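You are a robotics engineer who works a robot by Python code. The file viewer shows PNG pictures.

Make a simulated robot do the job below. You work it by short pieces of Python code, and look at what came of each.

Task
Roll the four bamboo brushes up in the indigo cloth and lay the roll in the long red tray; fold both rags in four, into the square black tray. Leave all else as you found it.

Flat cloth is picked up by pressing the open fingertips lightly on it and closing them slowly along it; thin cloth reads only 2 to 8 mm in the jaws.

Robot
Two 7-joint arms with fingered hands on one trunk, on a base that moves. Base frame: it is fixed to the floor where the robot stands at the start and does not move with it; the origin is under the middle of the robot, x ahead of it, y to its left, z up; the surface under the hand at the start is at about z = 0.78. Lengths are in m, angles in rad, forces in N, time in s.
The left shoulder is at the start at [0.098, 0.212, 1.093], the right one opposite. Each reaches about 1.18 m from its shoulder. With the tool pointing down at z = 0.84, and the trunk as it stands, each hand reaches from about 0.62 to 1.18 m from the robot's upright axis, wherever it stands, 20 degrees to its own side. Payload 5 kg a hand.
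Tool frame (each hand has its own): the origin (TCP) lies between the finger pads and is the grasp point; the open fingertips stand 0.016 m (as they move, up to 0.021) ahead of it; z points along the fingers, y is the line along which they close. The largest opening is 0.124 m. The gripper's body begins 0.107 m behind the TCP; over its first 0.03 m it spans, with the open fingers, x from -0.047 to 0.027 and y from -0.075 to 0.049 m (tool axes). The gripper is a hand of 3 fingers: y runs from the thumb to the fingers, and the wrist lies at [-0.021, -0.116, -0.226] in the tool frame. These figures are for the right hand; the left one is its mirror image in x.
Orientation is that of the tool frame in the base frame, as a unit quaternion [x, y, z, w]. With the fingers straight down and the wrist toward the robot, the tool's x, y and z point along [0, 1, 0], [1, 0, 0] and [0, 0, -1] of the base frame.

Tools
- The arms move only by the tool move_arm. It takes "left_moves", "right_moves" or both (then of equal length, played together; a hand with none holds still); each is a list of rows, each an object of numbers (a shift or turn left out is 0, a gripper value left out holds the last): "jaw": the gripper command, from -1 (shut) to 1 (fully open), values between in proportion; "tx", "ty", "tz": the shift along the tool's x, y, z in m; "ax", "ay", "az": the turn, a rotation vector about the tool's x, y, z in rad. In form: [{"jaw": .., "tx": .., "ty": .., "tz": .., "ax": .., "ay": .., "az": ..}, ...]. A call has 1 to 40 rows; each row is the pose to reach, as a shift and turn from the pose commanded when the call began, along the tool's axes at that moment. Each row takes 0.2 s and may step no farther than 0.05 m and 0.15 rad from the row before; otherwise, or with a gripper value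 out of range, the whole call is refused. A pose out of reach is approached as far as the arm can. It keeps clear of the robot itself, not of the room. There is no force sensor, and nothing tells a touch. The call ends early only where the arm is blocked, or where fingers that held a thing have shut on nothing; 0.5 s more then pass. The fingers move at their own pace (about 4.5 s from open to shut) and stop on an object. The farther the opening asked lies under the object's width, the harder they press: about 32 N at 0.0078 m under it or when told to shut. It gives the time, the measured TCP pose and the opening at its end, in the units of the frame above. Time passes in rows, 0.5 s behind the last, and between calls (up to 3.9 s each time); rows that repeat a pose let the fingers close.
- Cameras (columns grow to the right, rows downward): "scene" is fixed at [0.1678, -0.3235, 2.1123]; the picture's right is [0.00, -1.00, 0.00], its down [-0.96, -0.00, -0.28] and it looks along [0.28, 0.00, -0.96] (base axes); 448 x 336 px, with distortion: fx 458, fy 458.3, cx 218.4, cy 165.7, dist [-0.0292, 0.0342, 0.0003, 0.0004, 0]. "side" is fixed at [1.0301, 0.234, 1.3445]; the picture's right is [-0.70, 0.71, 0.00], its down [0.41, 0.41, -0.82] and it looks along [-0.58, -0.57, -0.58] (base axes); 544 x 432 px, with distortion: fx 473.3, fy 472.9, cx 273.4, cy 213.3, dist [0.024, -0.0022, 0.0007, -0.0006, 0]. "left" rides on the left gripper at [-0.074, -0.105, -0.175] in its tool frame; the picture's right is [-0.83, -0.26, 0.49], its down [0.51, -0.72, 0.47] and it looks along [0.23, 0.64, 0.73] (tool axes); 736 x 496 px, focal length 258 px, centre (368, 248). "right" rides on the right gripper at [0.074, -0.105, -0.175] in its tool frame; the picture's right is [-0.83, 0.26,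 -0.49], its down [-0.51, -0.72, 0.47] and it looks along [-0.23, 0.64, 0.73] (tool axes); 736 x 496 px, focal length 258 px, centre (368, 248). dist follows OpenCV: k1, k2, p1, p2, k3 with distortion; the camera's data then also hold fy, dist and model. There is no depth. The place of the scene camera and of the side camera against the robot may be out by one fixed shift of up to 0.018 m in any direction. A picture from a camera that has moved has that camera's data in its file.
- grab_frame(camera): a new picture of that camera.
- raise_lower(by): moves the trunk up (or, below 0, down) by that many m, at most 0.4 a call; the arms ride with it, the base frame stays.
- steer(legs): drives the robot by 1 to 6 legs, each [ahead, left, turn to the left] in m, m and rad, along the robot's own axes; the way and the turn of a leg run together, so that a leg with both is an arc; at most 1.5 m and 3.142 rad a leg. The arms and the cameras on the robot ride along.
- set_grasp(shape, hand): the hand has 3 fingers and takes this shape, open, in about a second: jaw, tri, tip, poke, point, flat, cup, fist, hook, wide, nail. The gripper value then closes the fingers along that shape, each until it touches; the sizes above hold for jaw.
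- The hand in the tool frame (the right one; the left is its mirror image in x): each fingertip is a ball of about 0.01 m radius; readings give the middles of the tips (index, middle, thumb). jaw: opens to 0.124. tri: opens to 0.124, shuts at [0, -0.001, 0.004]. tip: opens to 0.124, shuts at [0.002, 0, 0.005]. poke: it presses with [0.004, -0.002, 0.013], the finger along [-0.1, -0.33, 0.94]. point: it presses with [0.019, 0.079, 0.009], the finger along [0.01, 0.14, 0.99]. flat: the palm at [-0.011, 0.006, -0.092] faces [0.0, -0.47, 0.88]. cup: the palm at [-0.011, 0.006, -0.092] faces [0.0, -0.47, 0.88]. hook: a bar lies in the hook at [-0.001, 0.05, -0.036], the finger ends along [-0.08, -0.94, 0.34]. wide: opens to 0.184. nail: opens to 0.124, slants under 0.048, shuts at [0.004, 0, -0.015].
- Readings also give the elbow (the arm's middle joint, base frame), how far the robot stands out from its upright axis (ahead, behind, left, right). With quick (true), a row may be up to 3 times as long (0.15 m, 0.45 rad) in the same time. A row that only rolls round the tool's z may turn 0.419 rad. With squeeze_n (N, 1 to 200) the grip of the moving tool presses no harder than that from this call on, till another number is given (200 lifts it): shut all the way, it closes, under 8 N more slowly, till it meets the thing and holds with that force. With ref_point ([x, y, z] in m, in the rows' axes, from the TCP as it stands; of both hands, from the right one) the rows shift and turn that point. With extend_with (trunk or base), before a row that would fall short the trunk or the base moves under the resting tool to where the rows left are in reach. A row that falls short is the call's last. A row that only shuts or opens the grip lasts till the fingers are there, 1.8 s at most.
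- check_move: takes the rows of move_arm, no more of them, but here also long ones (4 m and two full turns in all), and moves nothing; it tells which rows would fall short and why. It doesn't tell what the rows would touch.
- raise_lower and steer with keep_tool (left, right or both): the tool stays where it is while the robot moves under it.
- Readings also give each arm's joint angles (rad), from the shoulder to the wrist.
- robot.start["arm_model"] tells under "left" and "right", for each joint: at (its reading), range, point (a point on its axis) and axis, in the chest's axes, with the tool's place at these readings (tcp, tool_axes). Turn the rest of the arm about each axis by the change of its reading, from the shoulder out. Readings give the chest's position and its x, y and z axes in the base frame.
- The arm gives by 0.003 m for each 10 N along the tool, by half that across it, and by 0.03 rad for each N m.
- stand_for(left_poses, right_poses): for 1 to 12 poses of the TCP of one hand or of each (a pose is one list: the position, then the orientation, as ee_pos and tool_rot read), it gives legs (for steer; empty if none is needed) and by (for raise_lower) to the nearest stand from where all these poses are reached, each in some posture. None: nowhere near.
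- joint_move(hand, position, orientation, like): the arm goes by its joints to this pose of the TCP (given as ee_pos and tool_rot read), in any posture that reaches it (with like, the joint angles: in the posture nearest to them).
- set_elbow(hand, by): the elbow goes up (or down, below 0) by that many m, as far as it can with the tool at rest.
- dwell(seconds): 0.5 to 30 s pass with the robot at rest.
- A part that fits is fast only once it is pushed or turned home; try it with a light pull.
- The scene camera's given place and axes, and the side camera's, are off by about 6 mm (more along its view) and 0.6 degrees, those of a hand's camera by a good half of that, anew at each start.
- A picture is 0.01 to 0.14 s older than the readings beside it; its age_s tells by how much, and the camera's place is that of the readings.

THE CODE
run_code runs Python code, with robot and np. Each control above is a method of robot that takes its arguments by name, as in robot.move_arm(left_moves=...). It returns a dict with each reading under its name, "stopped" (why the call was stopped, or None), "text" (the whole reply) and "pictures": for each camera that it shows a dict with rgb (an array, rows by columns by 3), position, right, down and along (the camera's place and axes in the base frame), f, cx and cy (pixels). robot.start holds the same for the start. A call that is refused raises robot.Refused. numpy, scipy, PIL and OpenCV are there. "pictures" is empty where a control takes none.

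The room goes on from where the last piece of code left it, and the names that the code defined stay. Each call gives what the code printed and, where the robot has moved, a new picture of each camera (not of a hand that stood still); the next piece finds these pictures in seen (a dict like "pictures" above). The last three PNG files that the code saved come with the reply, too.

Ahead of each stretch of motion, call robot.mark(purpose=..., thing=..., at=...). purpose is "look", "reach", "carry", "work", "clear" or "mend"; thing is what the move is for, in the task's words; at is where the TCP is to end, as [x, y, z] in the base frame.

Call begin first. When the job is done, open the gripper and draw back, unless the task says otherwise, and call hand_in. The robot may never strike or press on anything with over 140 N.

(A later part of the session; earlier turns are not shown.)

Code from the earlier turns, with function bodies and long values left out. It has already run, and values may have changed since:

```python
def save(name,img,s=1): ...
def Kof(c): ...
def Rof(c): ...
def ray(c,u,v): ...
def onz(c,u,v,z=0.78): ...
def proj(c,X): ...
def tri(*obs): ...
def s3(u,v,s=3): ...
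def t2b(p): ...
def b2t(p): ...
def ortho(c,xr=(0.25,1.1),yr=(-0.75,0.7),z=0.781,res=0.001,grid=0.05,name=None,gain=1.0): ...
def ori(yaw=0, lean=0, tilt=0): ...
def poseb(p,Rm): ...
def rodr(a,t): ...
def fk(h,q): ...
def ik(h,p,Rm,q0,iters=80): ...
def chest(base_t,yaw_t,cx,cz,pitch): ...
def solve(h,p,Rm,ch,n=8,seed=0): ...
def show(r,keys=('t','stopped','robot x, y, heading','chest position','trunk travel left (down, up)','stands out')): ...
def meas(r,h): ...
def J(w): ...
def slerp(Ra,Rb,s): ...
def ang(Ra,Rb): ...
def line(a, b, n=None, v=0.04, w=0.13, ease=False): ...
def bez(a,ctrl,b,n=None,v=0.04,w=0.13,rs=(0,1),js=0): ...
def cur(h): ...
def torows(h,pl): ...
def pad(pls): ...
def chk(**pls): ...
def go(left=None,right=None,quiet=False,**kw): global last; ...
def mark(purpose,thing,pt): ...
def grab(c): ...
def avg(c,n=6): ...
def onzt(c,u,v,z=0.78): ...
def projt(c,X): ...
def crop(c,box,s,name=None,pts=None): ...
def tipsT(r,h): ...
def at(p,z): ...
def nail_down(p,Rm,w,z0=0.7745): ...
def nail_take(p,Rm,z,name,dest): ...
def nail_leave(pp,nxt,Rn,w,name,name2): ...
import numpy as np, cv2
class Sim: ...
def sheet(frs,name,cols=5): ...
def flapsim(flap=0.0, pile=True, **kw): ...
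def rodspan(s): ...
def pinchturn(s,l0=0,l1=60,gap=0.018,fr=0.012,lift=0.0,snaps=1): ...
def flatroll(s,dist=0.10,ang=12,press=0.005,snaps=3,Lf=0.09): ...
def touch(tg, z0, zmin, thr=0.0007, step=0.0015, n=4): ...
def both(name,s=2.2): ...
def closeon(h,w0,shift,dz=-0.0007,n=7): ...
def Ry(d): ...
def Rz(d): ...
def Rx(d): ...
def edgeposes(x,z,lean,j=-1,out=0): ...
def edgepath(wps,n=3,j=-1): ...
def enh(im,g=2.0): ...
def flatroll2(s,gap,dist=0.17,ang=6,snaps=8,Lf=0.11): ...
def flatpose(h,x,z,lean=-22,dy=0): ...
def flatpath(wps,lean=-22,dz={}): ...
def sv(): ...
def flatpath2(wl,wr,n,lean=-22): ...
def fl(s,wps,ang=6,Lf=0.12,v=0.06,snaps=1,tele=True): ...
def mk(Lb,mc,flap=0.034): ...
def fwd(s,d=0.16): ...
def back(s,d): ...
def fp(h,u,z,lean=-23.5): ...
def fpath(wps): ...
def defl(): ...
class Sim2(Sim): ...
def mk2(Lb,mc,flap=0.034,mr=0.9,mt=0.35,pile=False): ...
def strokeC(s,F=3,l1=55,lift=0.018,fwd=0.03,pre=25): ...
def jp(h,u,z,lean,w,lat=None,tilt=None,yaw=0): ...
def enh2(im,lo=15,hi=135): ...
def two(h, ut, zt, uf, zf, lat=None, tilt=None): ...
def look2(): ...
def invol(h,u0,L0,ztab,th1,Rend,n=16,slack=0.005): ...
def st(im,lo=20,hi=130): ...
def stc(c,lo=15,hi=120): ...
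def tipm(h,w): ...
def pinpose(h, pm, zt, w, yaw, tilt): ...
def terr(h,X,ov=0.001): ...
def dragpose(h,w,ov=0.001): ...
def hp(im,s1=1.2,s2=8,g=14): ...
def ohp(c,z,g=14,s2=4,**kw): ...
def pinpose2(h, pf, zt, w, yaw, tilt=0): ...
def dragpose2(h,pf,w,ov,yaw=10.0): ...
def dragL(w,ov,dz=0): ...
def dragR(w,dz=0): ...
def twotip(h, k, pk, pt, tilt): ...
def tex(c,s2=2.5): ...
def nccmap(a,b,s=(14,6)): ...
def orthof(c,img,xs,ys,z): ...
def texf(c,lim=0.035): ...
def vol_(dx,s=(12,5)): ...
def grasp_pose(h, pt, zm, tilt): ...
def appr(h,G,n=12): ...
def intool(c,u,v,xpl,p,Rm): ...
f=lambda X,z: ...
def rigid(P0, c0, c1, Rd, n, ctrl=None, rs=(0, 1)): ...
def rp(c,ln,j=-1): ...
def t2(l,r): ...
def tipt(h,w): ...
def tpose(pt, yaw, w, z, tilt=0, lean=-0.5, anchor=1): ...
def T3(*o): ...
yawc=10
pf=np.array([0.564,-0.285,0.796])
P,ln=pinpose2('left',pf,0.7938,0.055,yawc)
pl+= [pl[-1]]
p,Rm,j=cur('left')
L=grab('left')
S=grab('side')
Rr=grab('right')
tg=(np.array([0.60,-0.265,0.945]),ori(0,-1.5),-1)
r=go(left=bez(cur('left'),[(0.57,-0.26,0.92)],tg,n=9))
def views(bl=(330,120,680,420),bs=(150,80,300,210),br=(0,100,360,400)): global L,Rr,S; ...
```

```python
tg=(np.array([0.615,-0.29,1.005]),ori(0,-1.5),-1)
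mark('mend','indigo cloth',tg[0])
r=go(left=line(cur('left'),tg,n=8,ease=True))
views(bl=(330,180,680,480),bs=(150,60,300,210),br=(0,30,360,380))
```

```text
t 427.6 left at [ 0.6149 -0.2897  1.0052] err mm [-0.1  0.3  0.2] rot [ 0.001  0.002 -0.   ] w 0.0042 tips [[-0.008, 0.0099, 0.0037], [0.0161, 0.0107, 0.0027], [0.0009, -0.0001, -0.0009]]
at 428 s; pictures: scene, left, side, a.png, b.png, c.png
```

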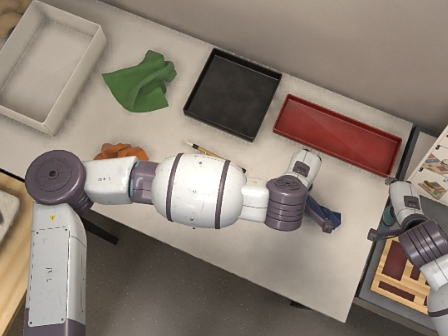

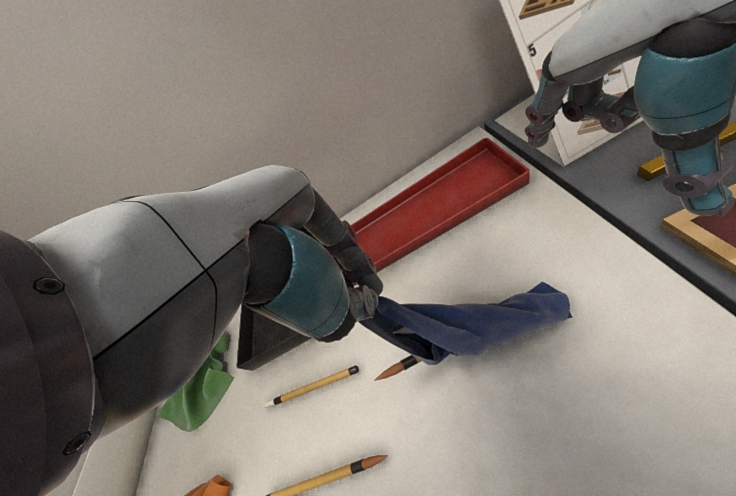

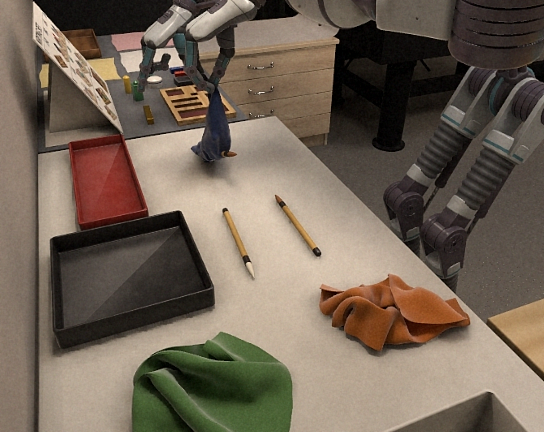

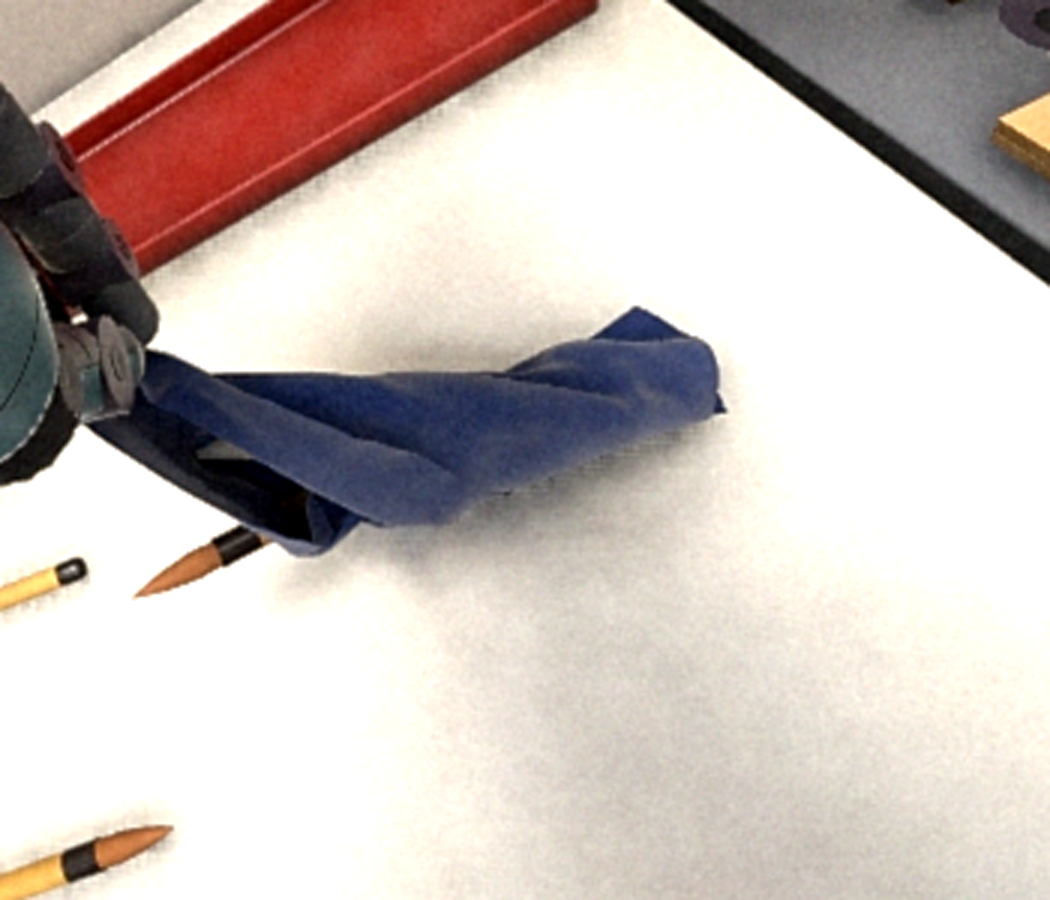

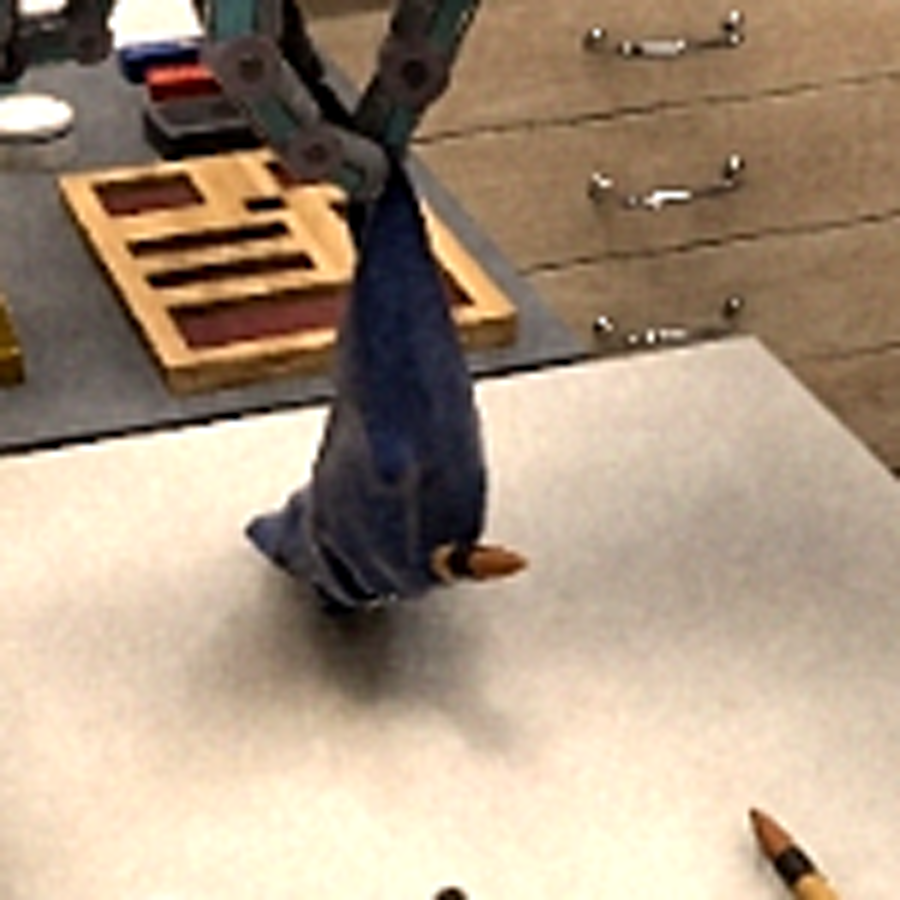

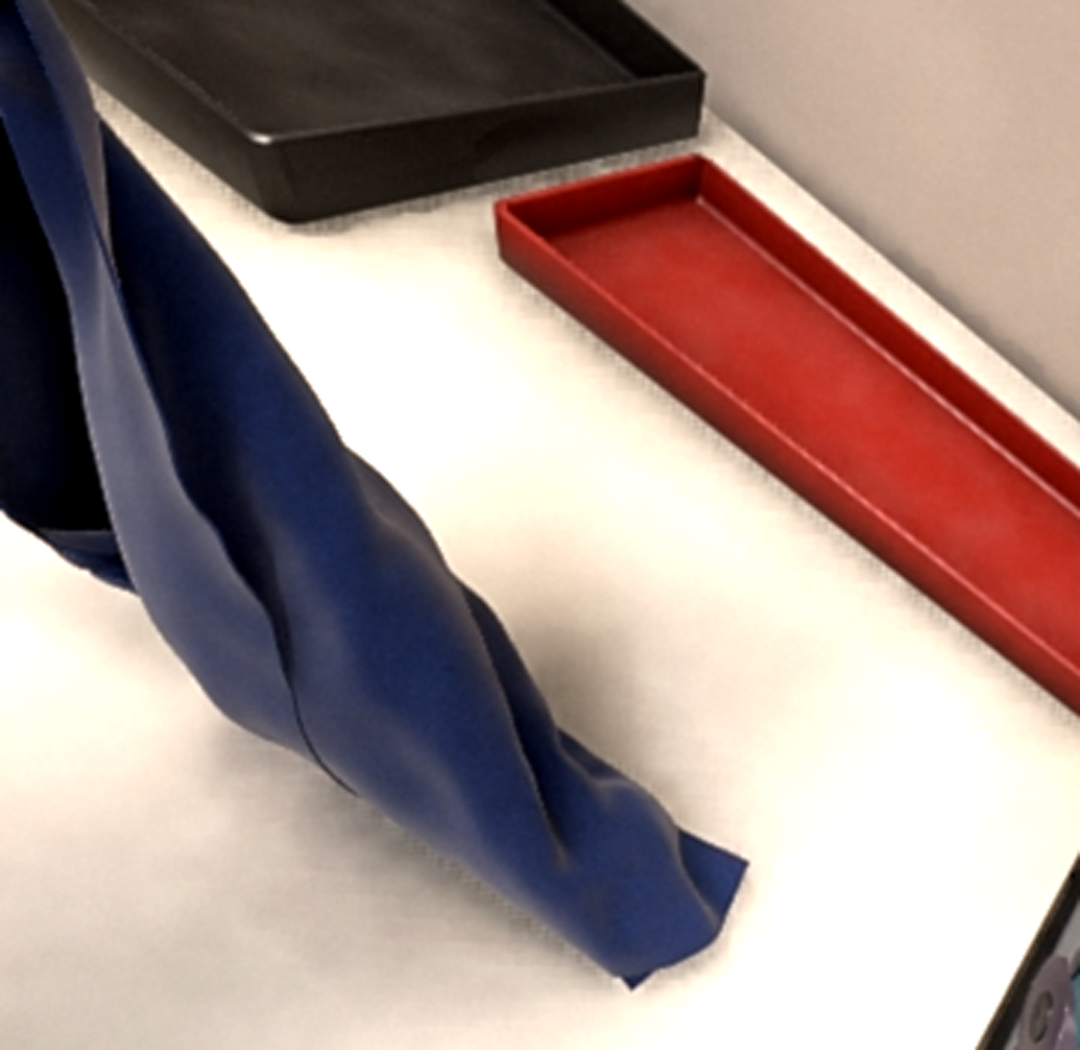

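```python
L=avg('left',5);S=avg('side',5)
crop(stc(L,10,110),(360,280,490,390),8,'/tmp/a.png');crop(stc(S,15,150),(185,115,250,175),14,'/tmp/b.png')
print(T3((L,374.5,379),(S,237.5,153.7)))
```

```text
(array([ 0.5939, -0.218 ,  0.8749]), [0.0014, 0.0014])
at 432 s; pictures: a.png, b.png
```

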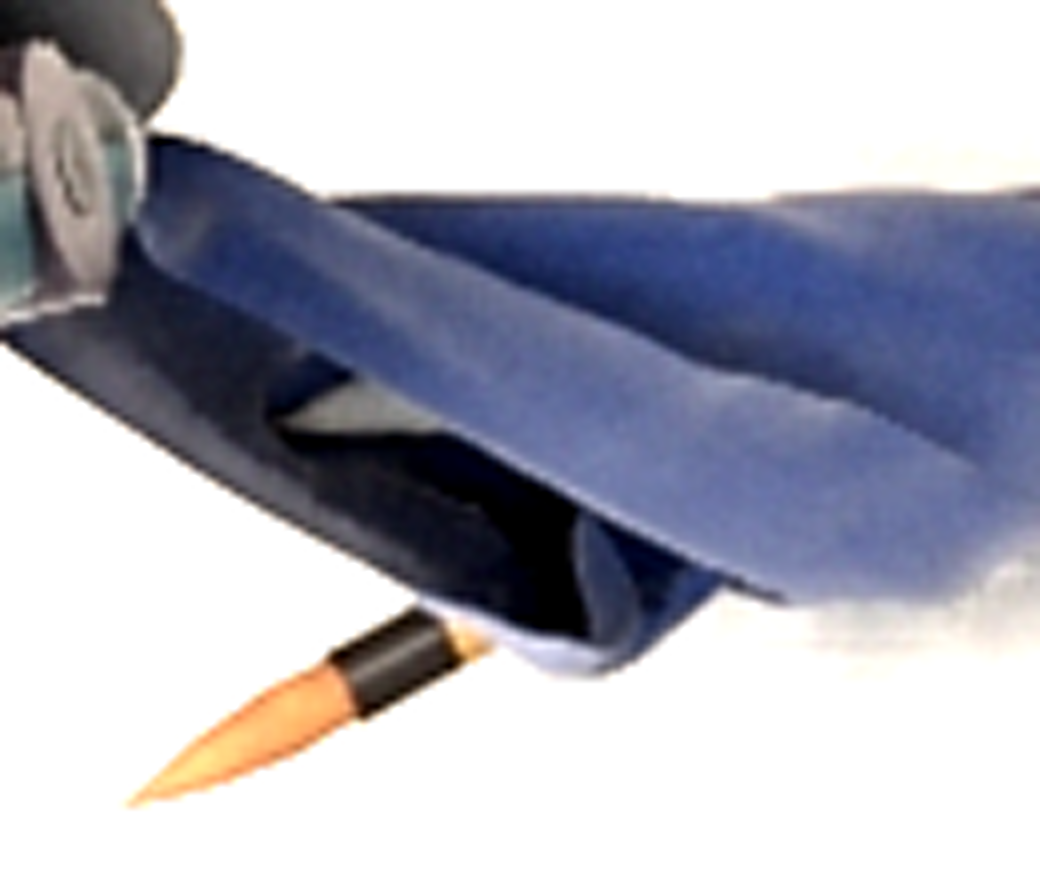

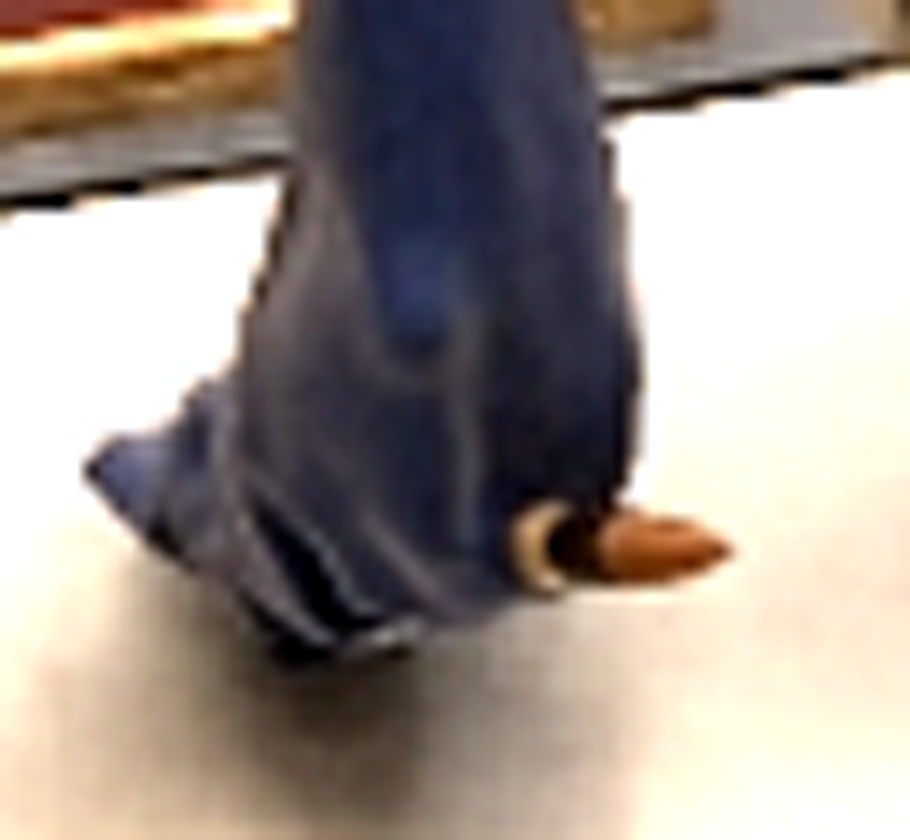

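```python
tg=(np.array([0.61,-0.315,1.07]),ori(0,-1.5),-1)
mark('mend','indigo cloth',tg[0])
r=go(left=line(cur('left'),tg,n=9,ease=True))
views(bl=(330,200,680,490),bs=(150,50,300,200),br=(0,0,360,380))
```

```text
t 434.3 left at [ 0.6096 -0.3146  1.0694] err mm [-0.4  0.4 -0.6] rot [0.    0.005 0.002] w 0.0042 tips [[-0.008, 0.0099, 0.0037], [0.0161, 0.0107, 0.0027], [0.0009, -0.0001, -0.0009]]
at 435 s; pictures: scene, left, side, a.png, b.png, c.png
```

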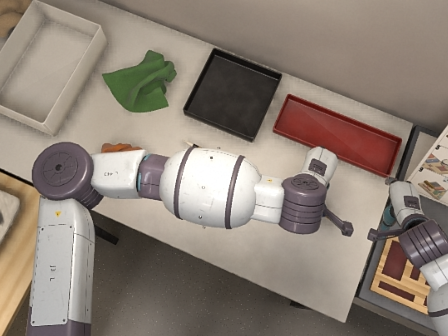

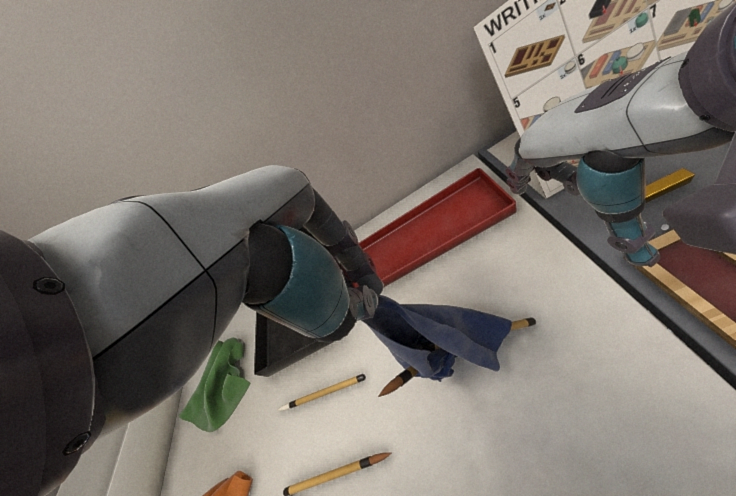

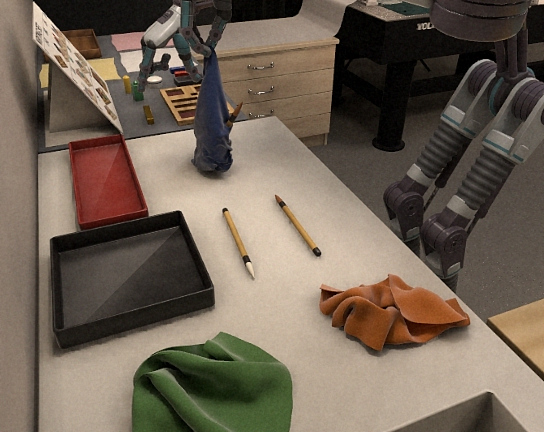

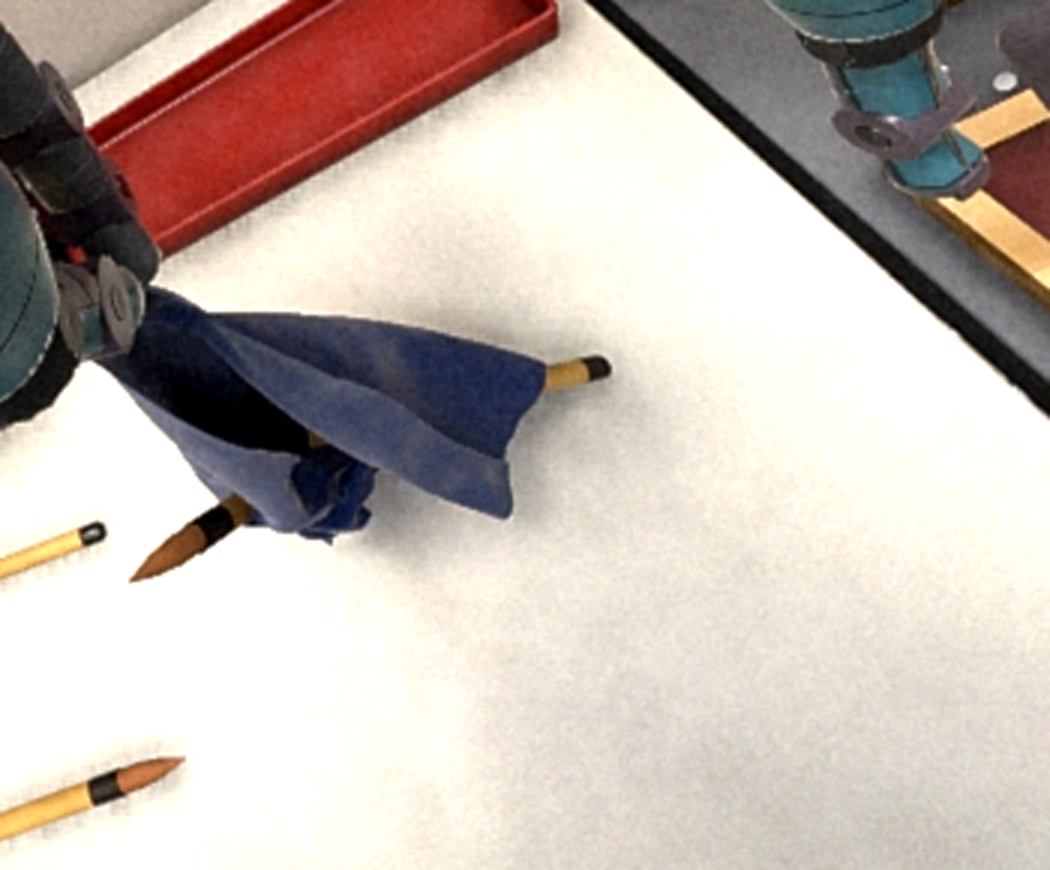

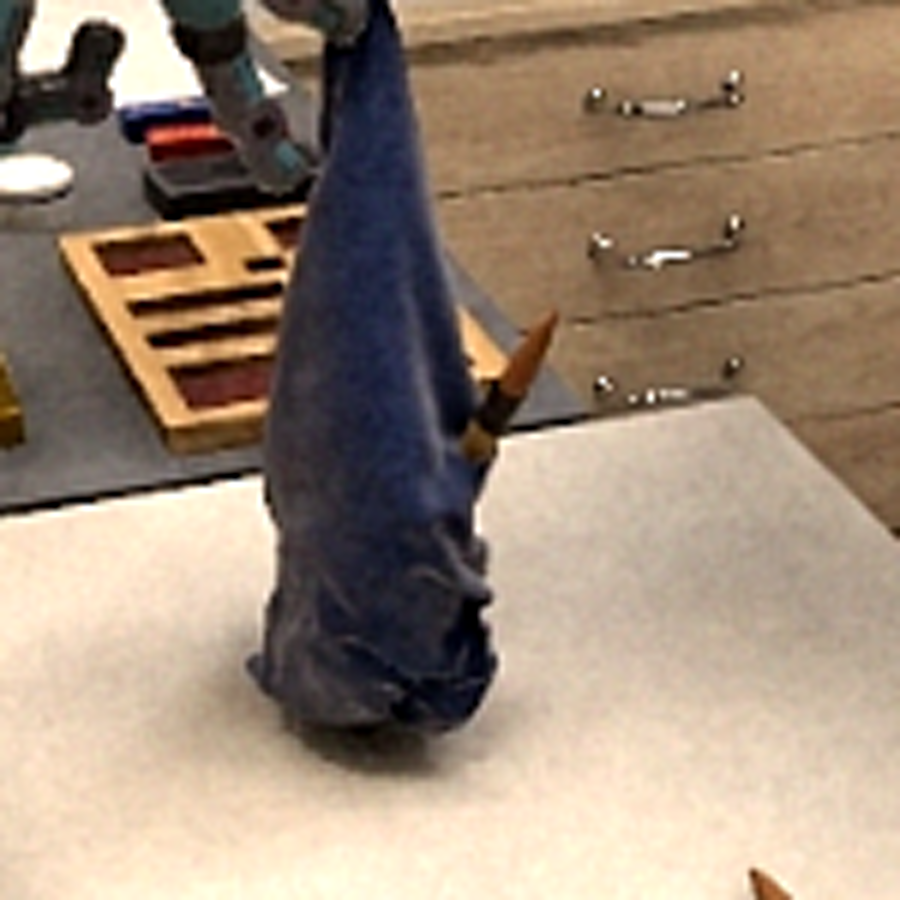

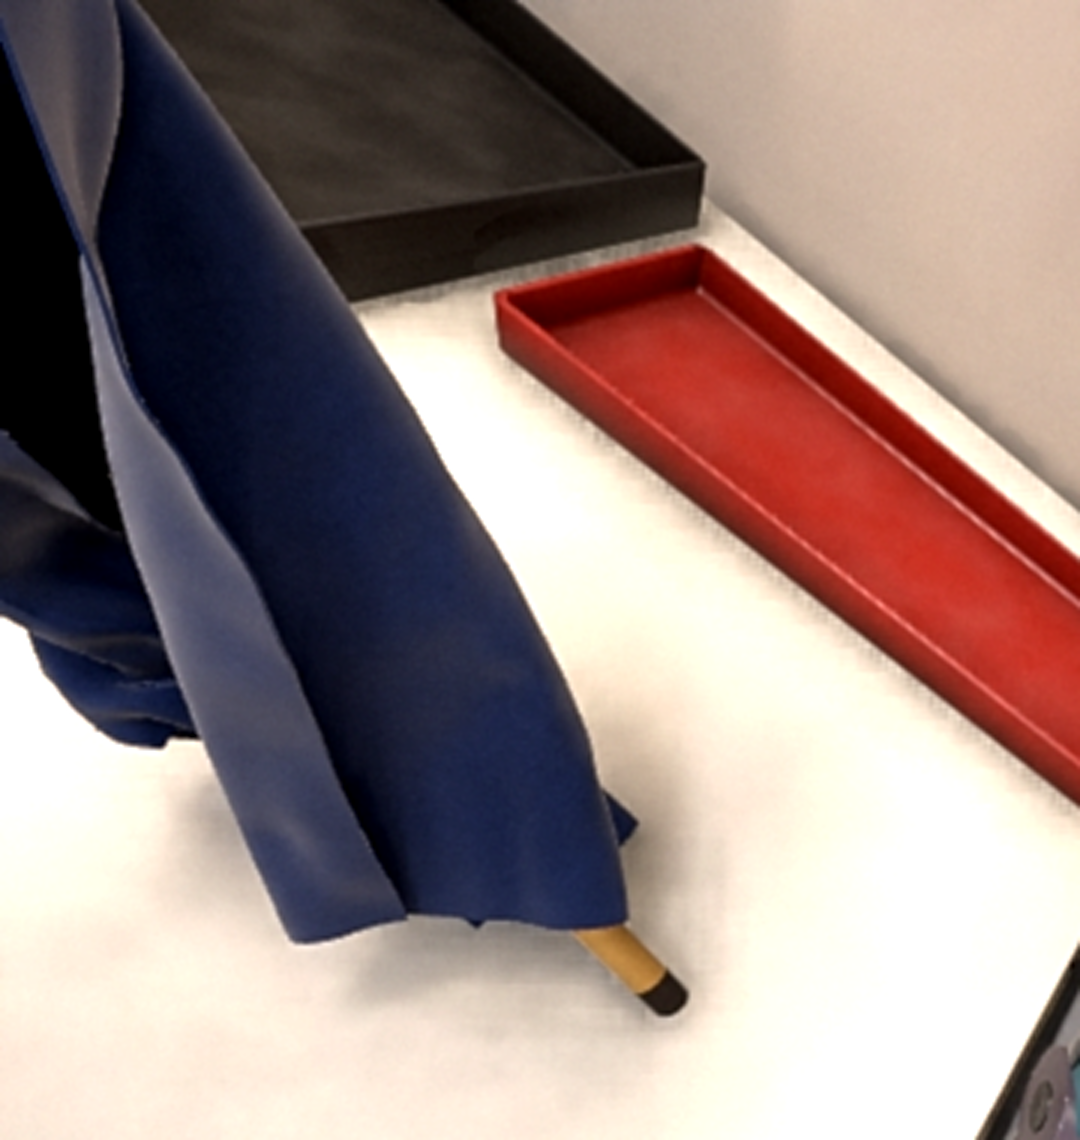

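```python
print('D tip',T3((L,373.3,393),(S,242.6,101.8)))
print('D entry',T3((L,411,368.5),(S,229,126)))
print('C butt',T3((L,532,321.8),(Rr,222,333)))
print('C entry',T3((L,511.5,325),(Rr,200,308)))
print('tail corner',T3((L,499.5,371.5),(Rr,98,313)),T3((L,498,352),(Rr,135,305)))
L=avg('left',5);Rr=avg('right',5)
crop(stc(L,10,110),(360,280,550,410),6,'/tmp/a.png');crop(stc(Rr,5,90),(0,100,240,350),4,'/tmp/b.png')
```

```text
D tip (array([ 0.5671, -0.2532,  0.9715]), [0.0017, 0.0017])
D entry (array([ 0.5906, -0.2813,  0.9099]), [0.0015, 0.0015])
C butt (array([ 0.6082, -0.4446,  0.8032]), [0.0023, 0.0023])
C entry (array([ 0.6095, -0.4167,  0.827 ]), [0.0021, 0.0021])
tail corner (array([ 0.563 , -0.371 ,  0.8401]), [0.0008, 0.0008]) (array([ 0.5821, -0.3824,  0.8399]), [0.0028, 0.0028])
at 439 s; pictures: a.png, b.png
```

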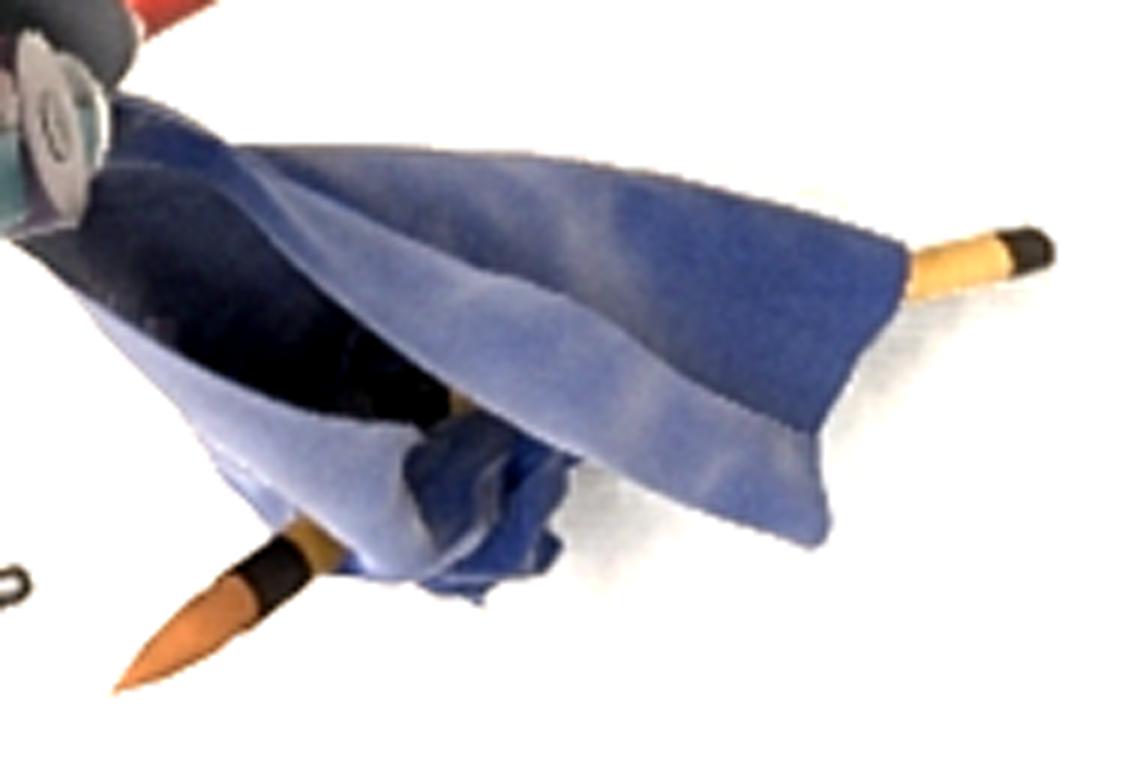

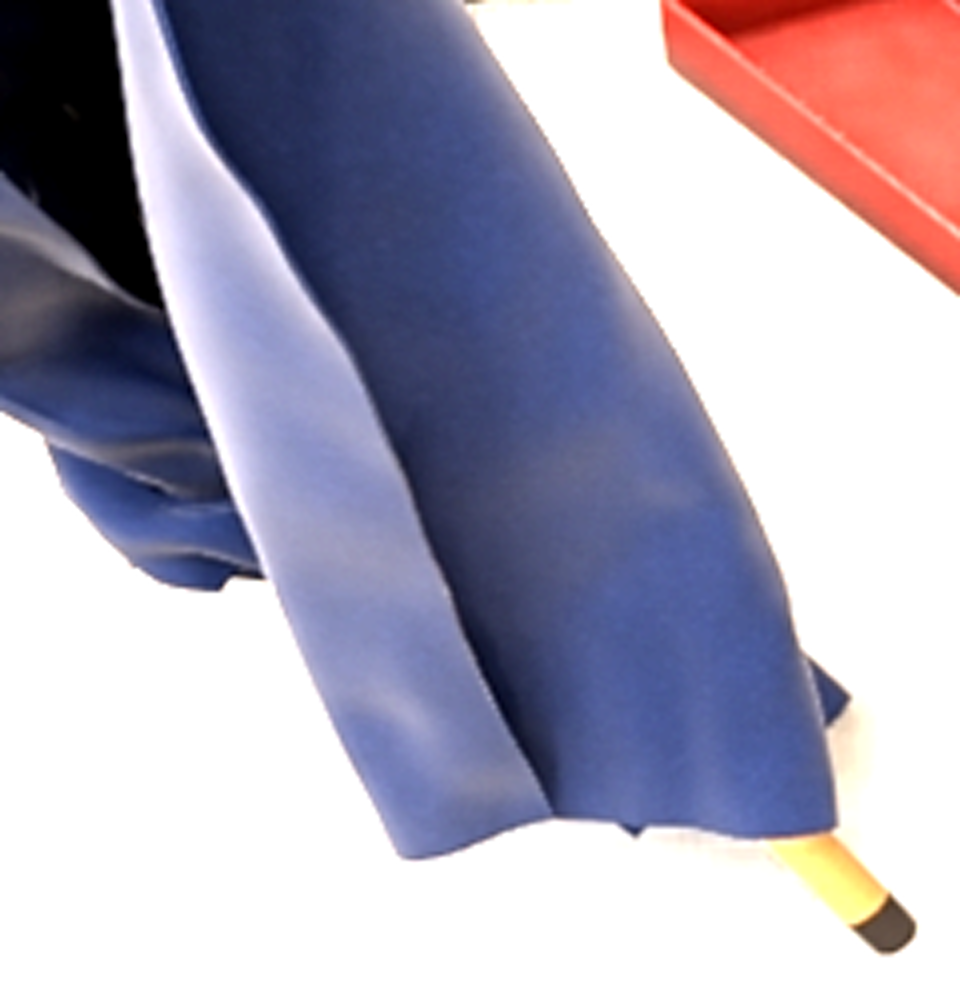

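```python
tg=(np.array([0.615,-0.305,1.135]),ori(0,-1.5),-1)
mark('mend','indigo cloth',tg[0])
r=go(left=line(cur('left'),tg,n=9,ease=True))
views(bl=(330,200,680,490),bs=(150,30,300,200),br=(0,0,360,380))
```

```text
t 441.0 left at [ 0.6147 -0.304   1.1348] err mm [-0.3  1.  -0.2] rot [-0.002  0.001 -0.   ] w 0.0042 tips [[-0.008, 0.0099, 0.0037], [0.0161, 0.0107, 0.0027], [0.0009, -0.0001, -0.0009]]
at 442 s; pictures: scene, left, side, a.png, b.png, c.png
```

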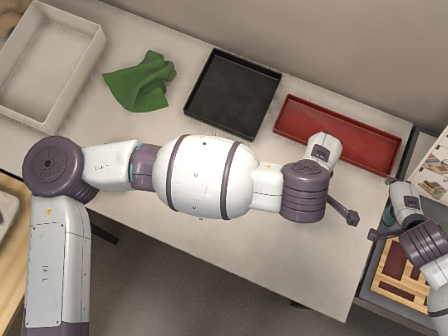

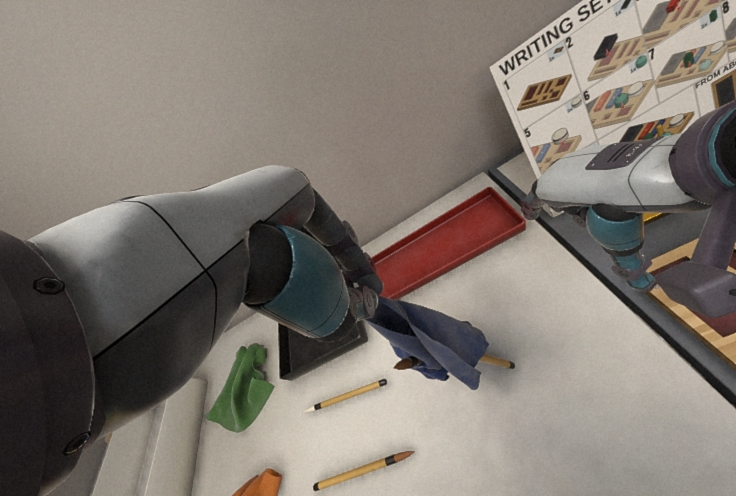

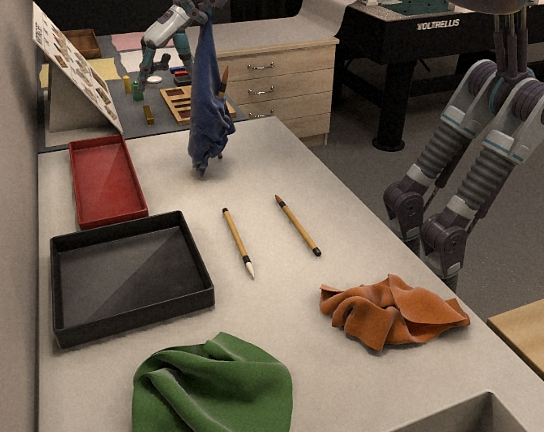

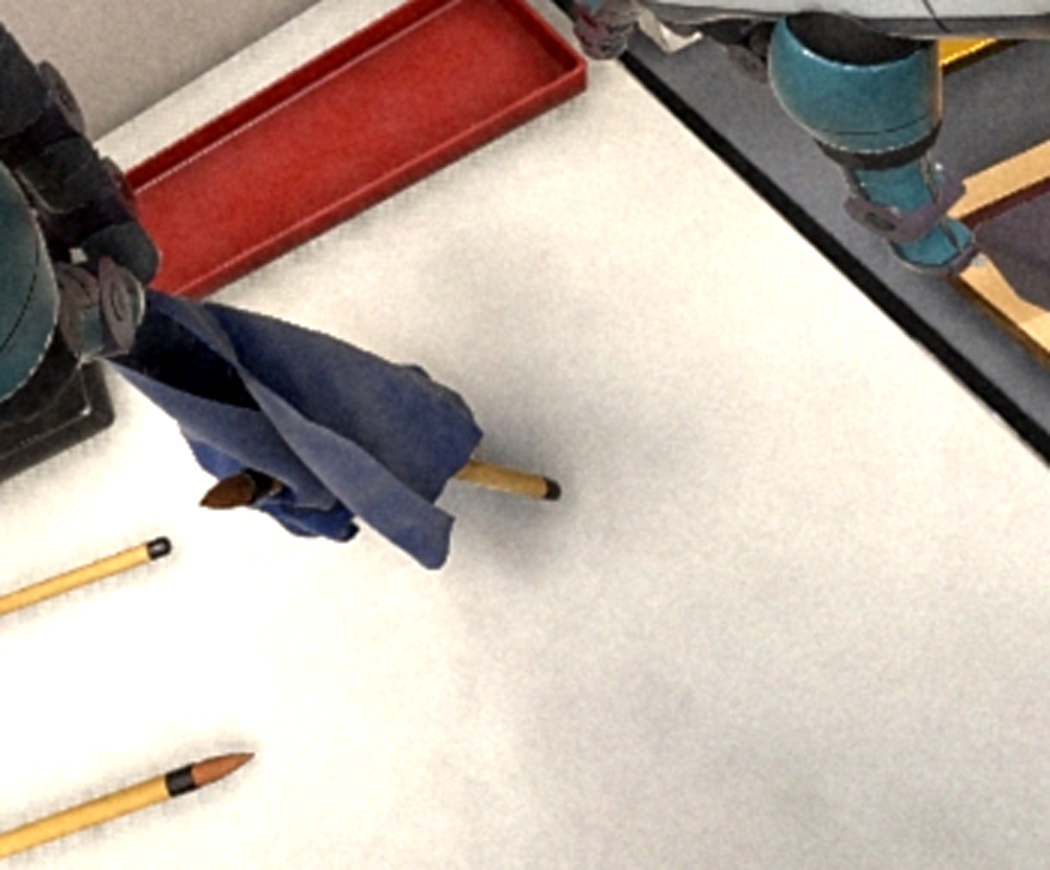

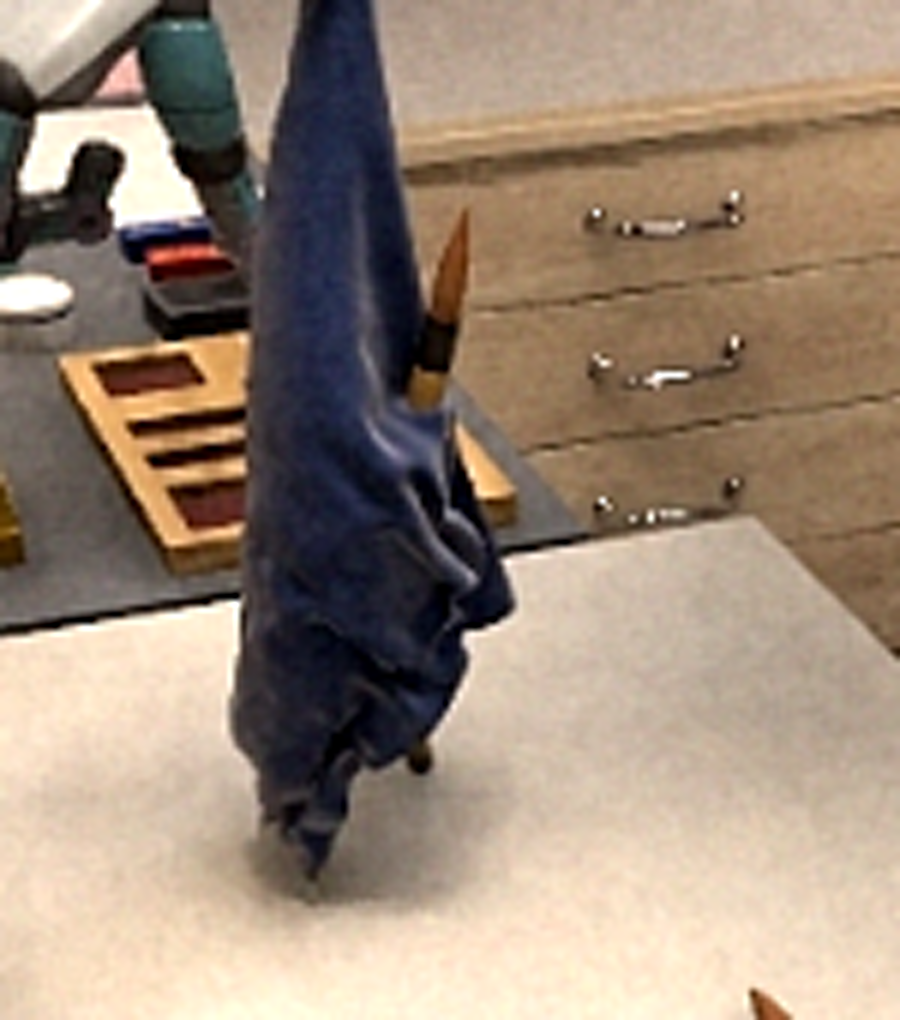

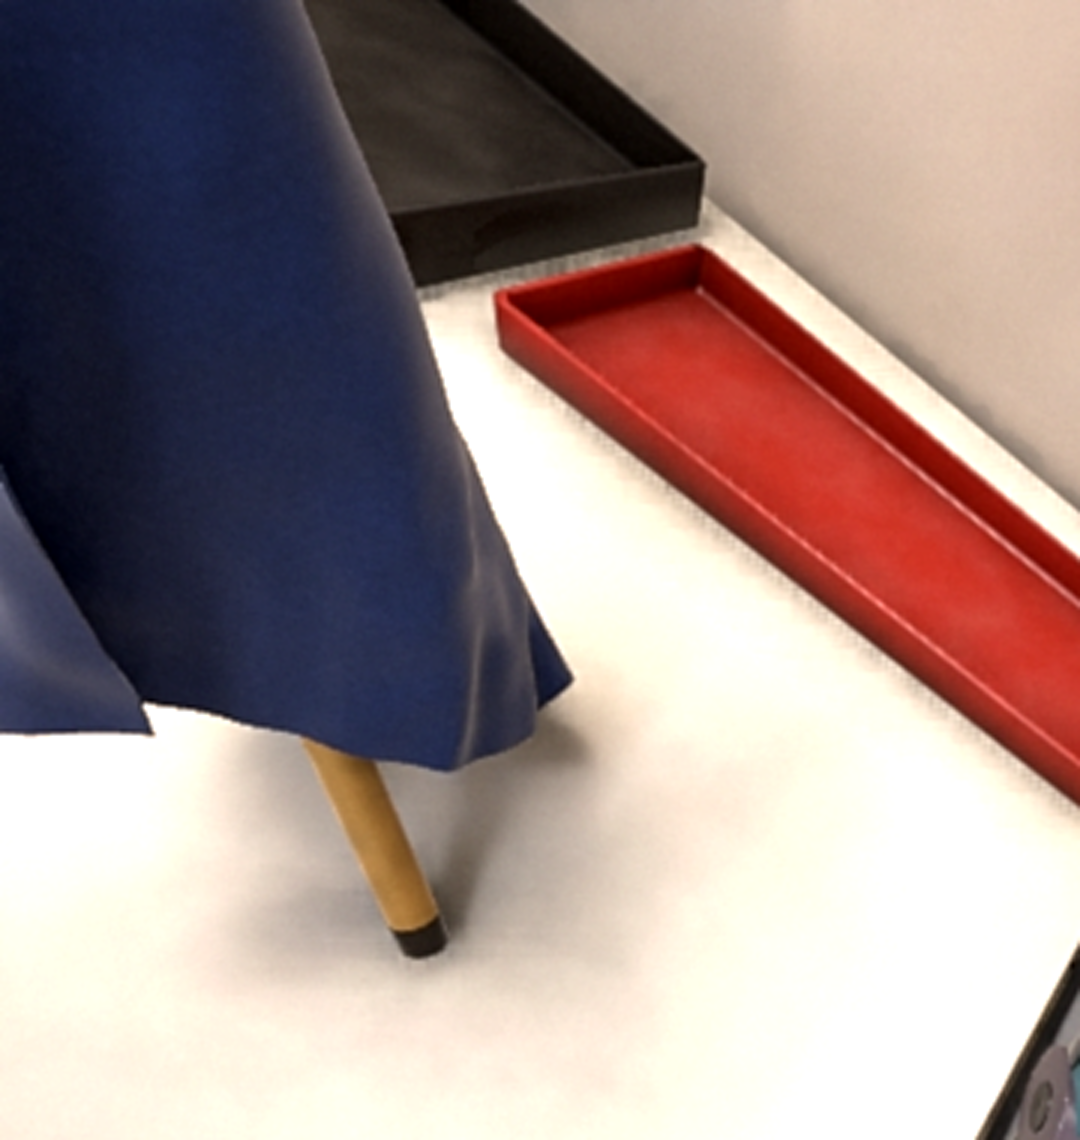

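```python
L=avg('left',4);Rr=avg('right',4);S=avg('side',4)
print('D tip',T3((L,397.3,367.5),(S,227.3,64.5)))
print('D entry',T3((L,421,362),(S,220.5,97)))
print('C butt',T3((L,513.5,363),(Rr,140.5,314)),T3((L,513.5,363),(S,219.5,156.5)))
print('C entry',T3((L,484,356),(Rr,112,248)))
print('tail corner',T3((L,481,372.5),(Rr,50.5,244.5)))
print('low corner',T3((S,202,176),(Rr,190,227)))
crop(stc(L,10,110),(360,280,550,410),6,'/tmp/a.png');crop(stc(S,10,130),(170,50,260,190),8,'/tmp/b.png');crop(stc(Rr,10,150),(0,0,736,496),1.5,'/tmp/c.png')
```

```text
D tip (array([ 0.5852, -0.2795,  1.0418]), [0.0004, 0.0004])
D entry (array([ 0.6007, -0.2866,  0.974 ]), [0.0014, 0.0014])
C butt (array([ 0.5833, -0.3821,  0.8123]), [0.0033, 0.0033]) (array([ 0.5902, -0.3817,  0.7852]), [0.001, 0.001])
C entry (array([ 0.5976, -0.3508,  0.8721]), [0.0017, 0.0017])
tail corner (array([ 0.5764, -0.3375,  0.8883]), [0.0024, 0.0024])
low corner (array([ 0.6663, -0.3244,  0.7817]), [0.0171, 0.0171])
at 446 s; pictures: a.png, b.png, c.png
```

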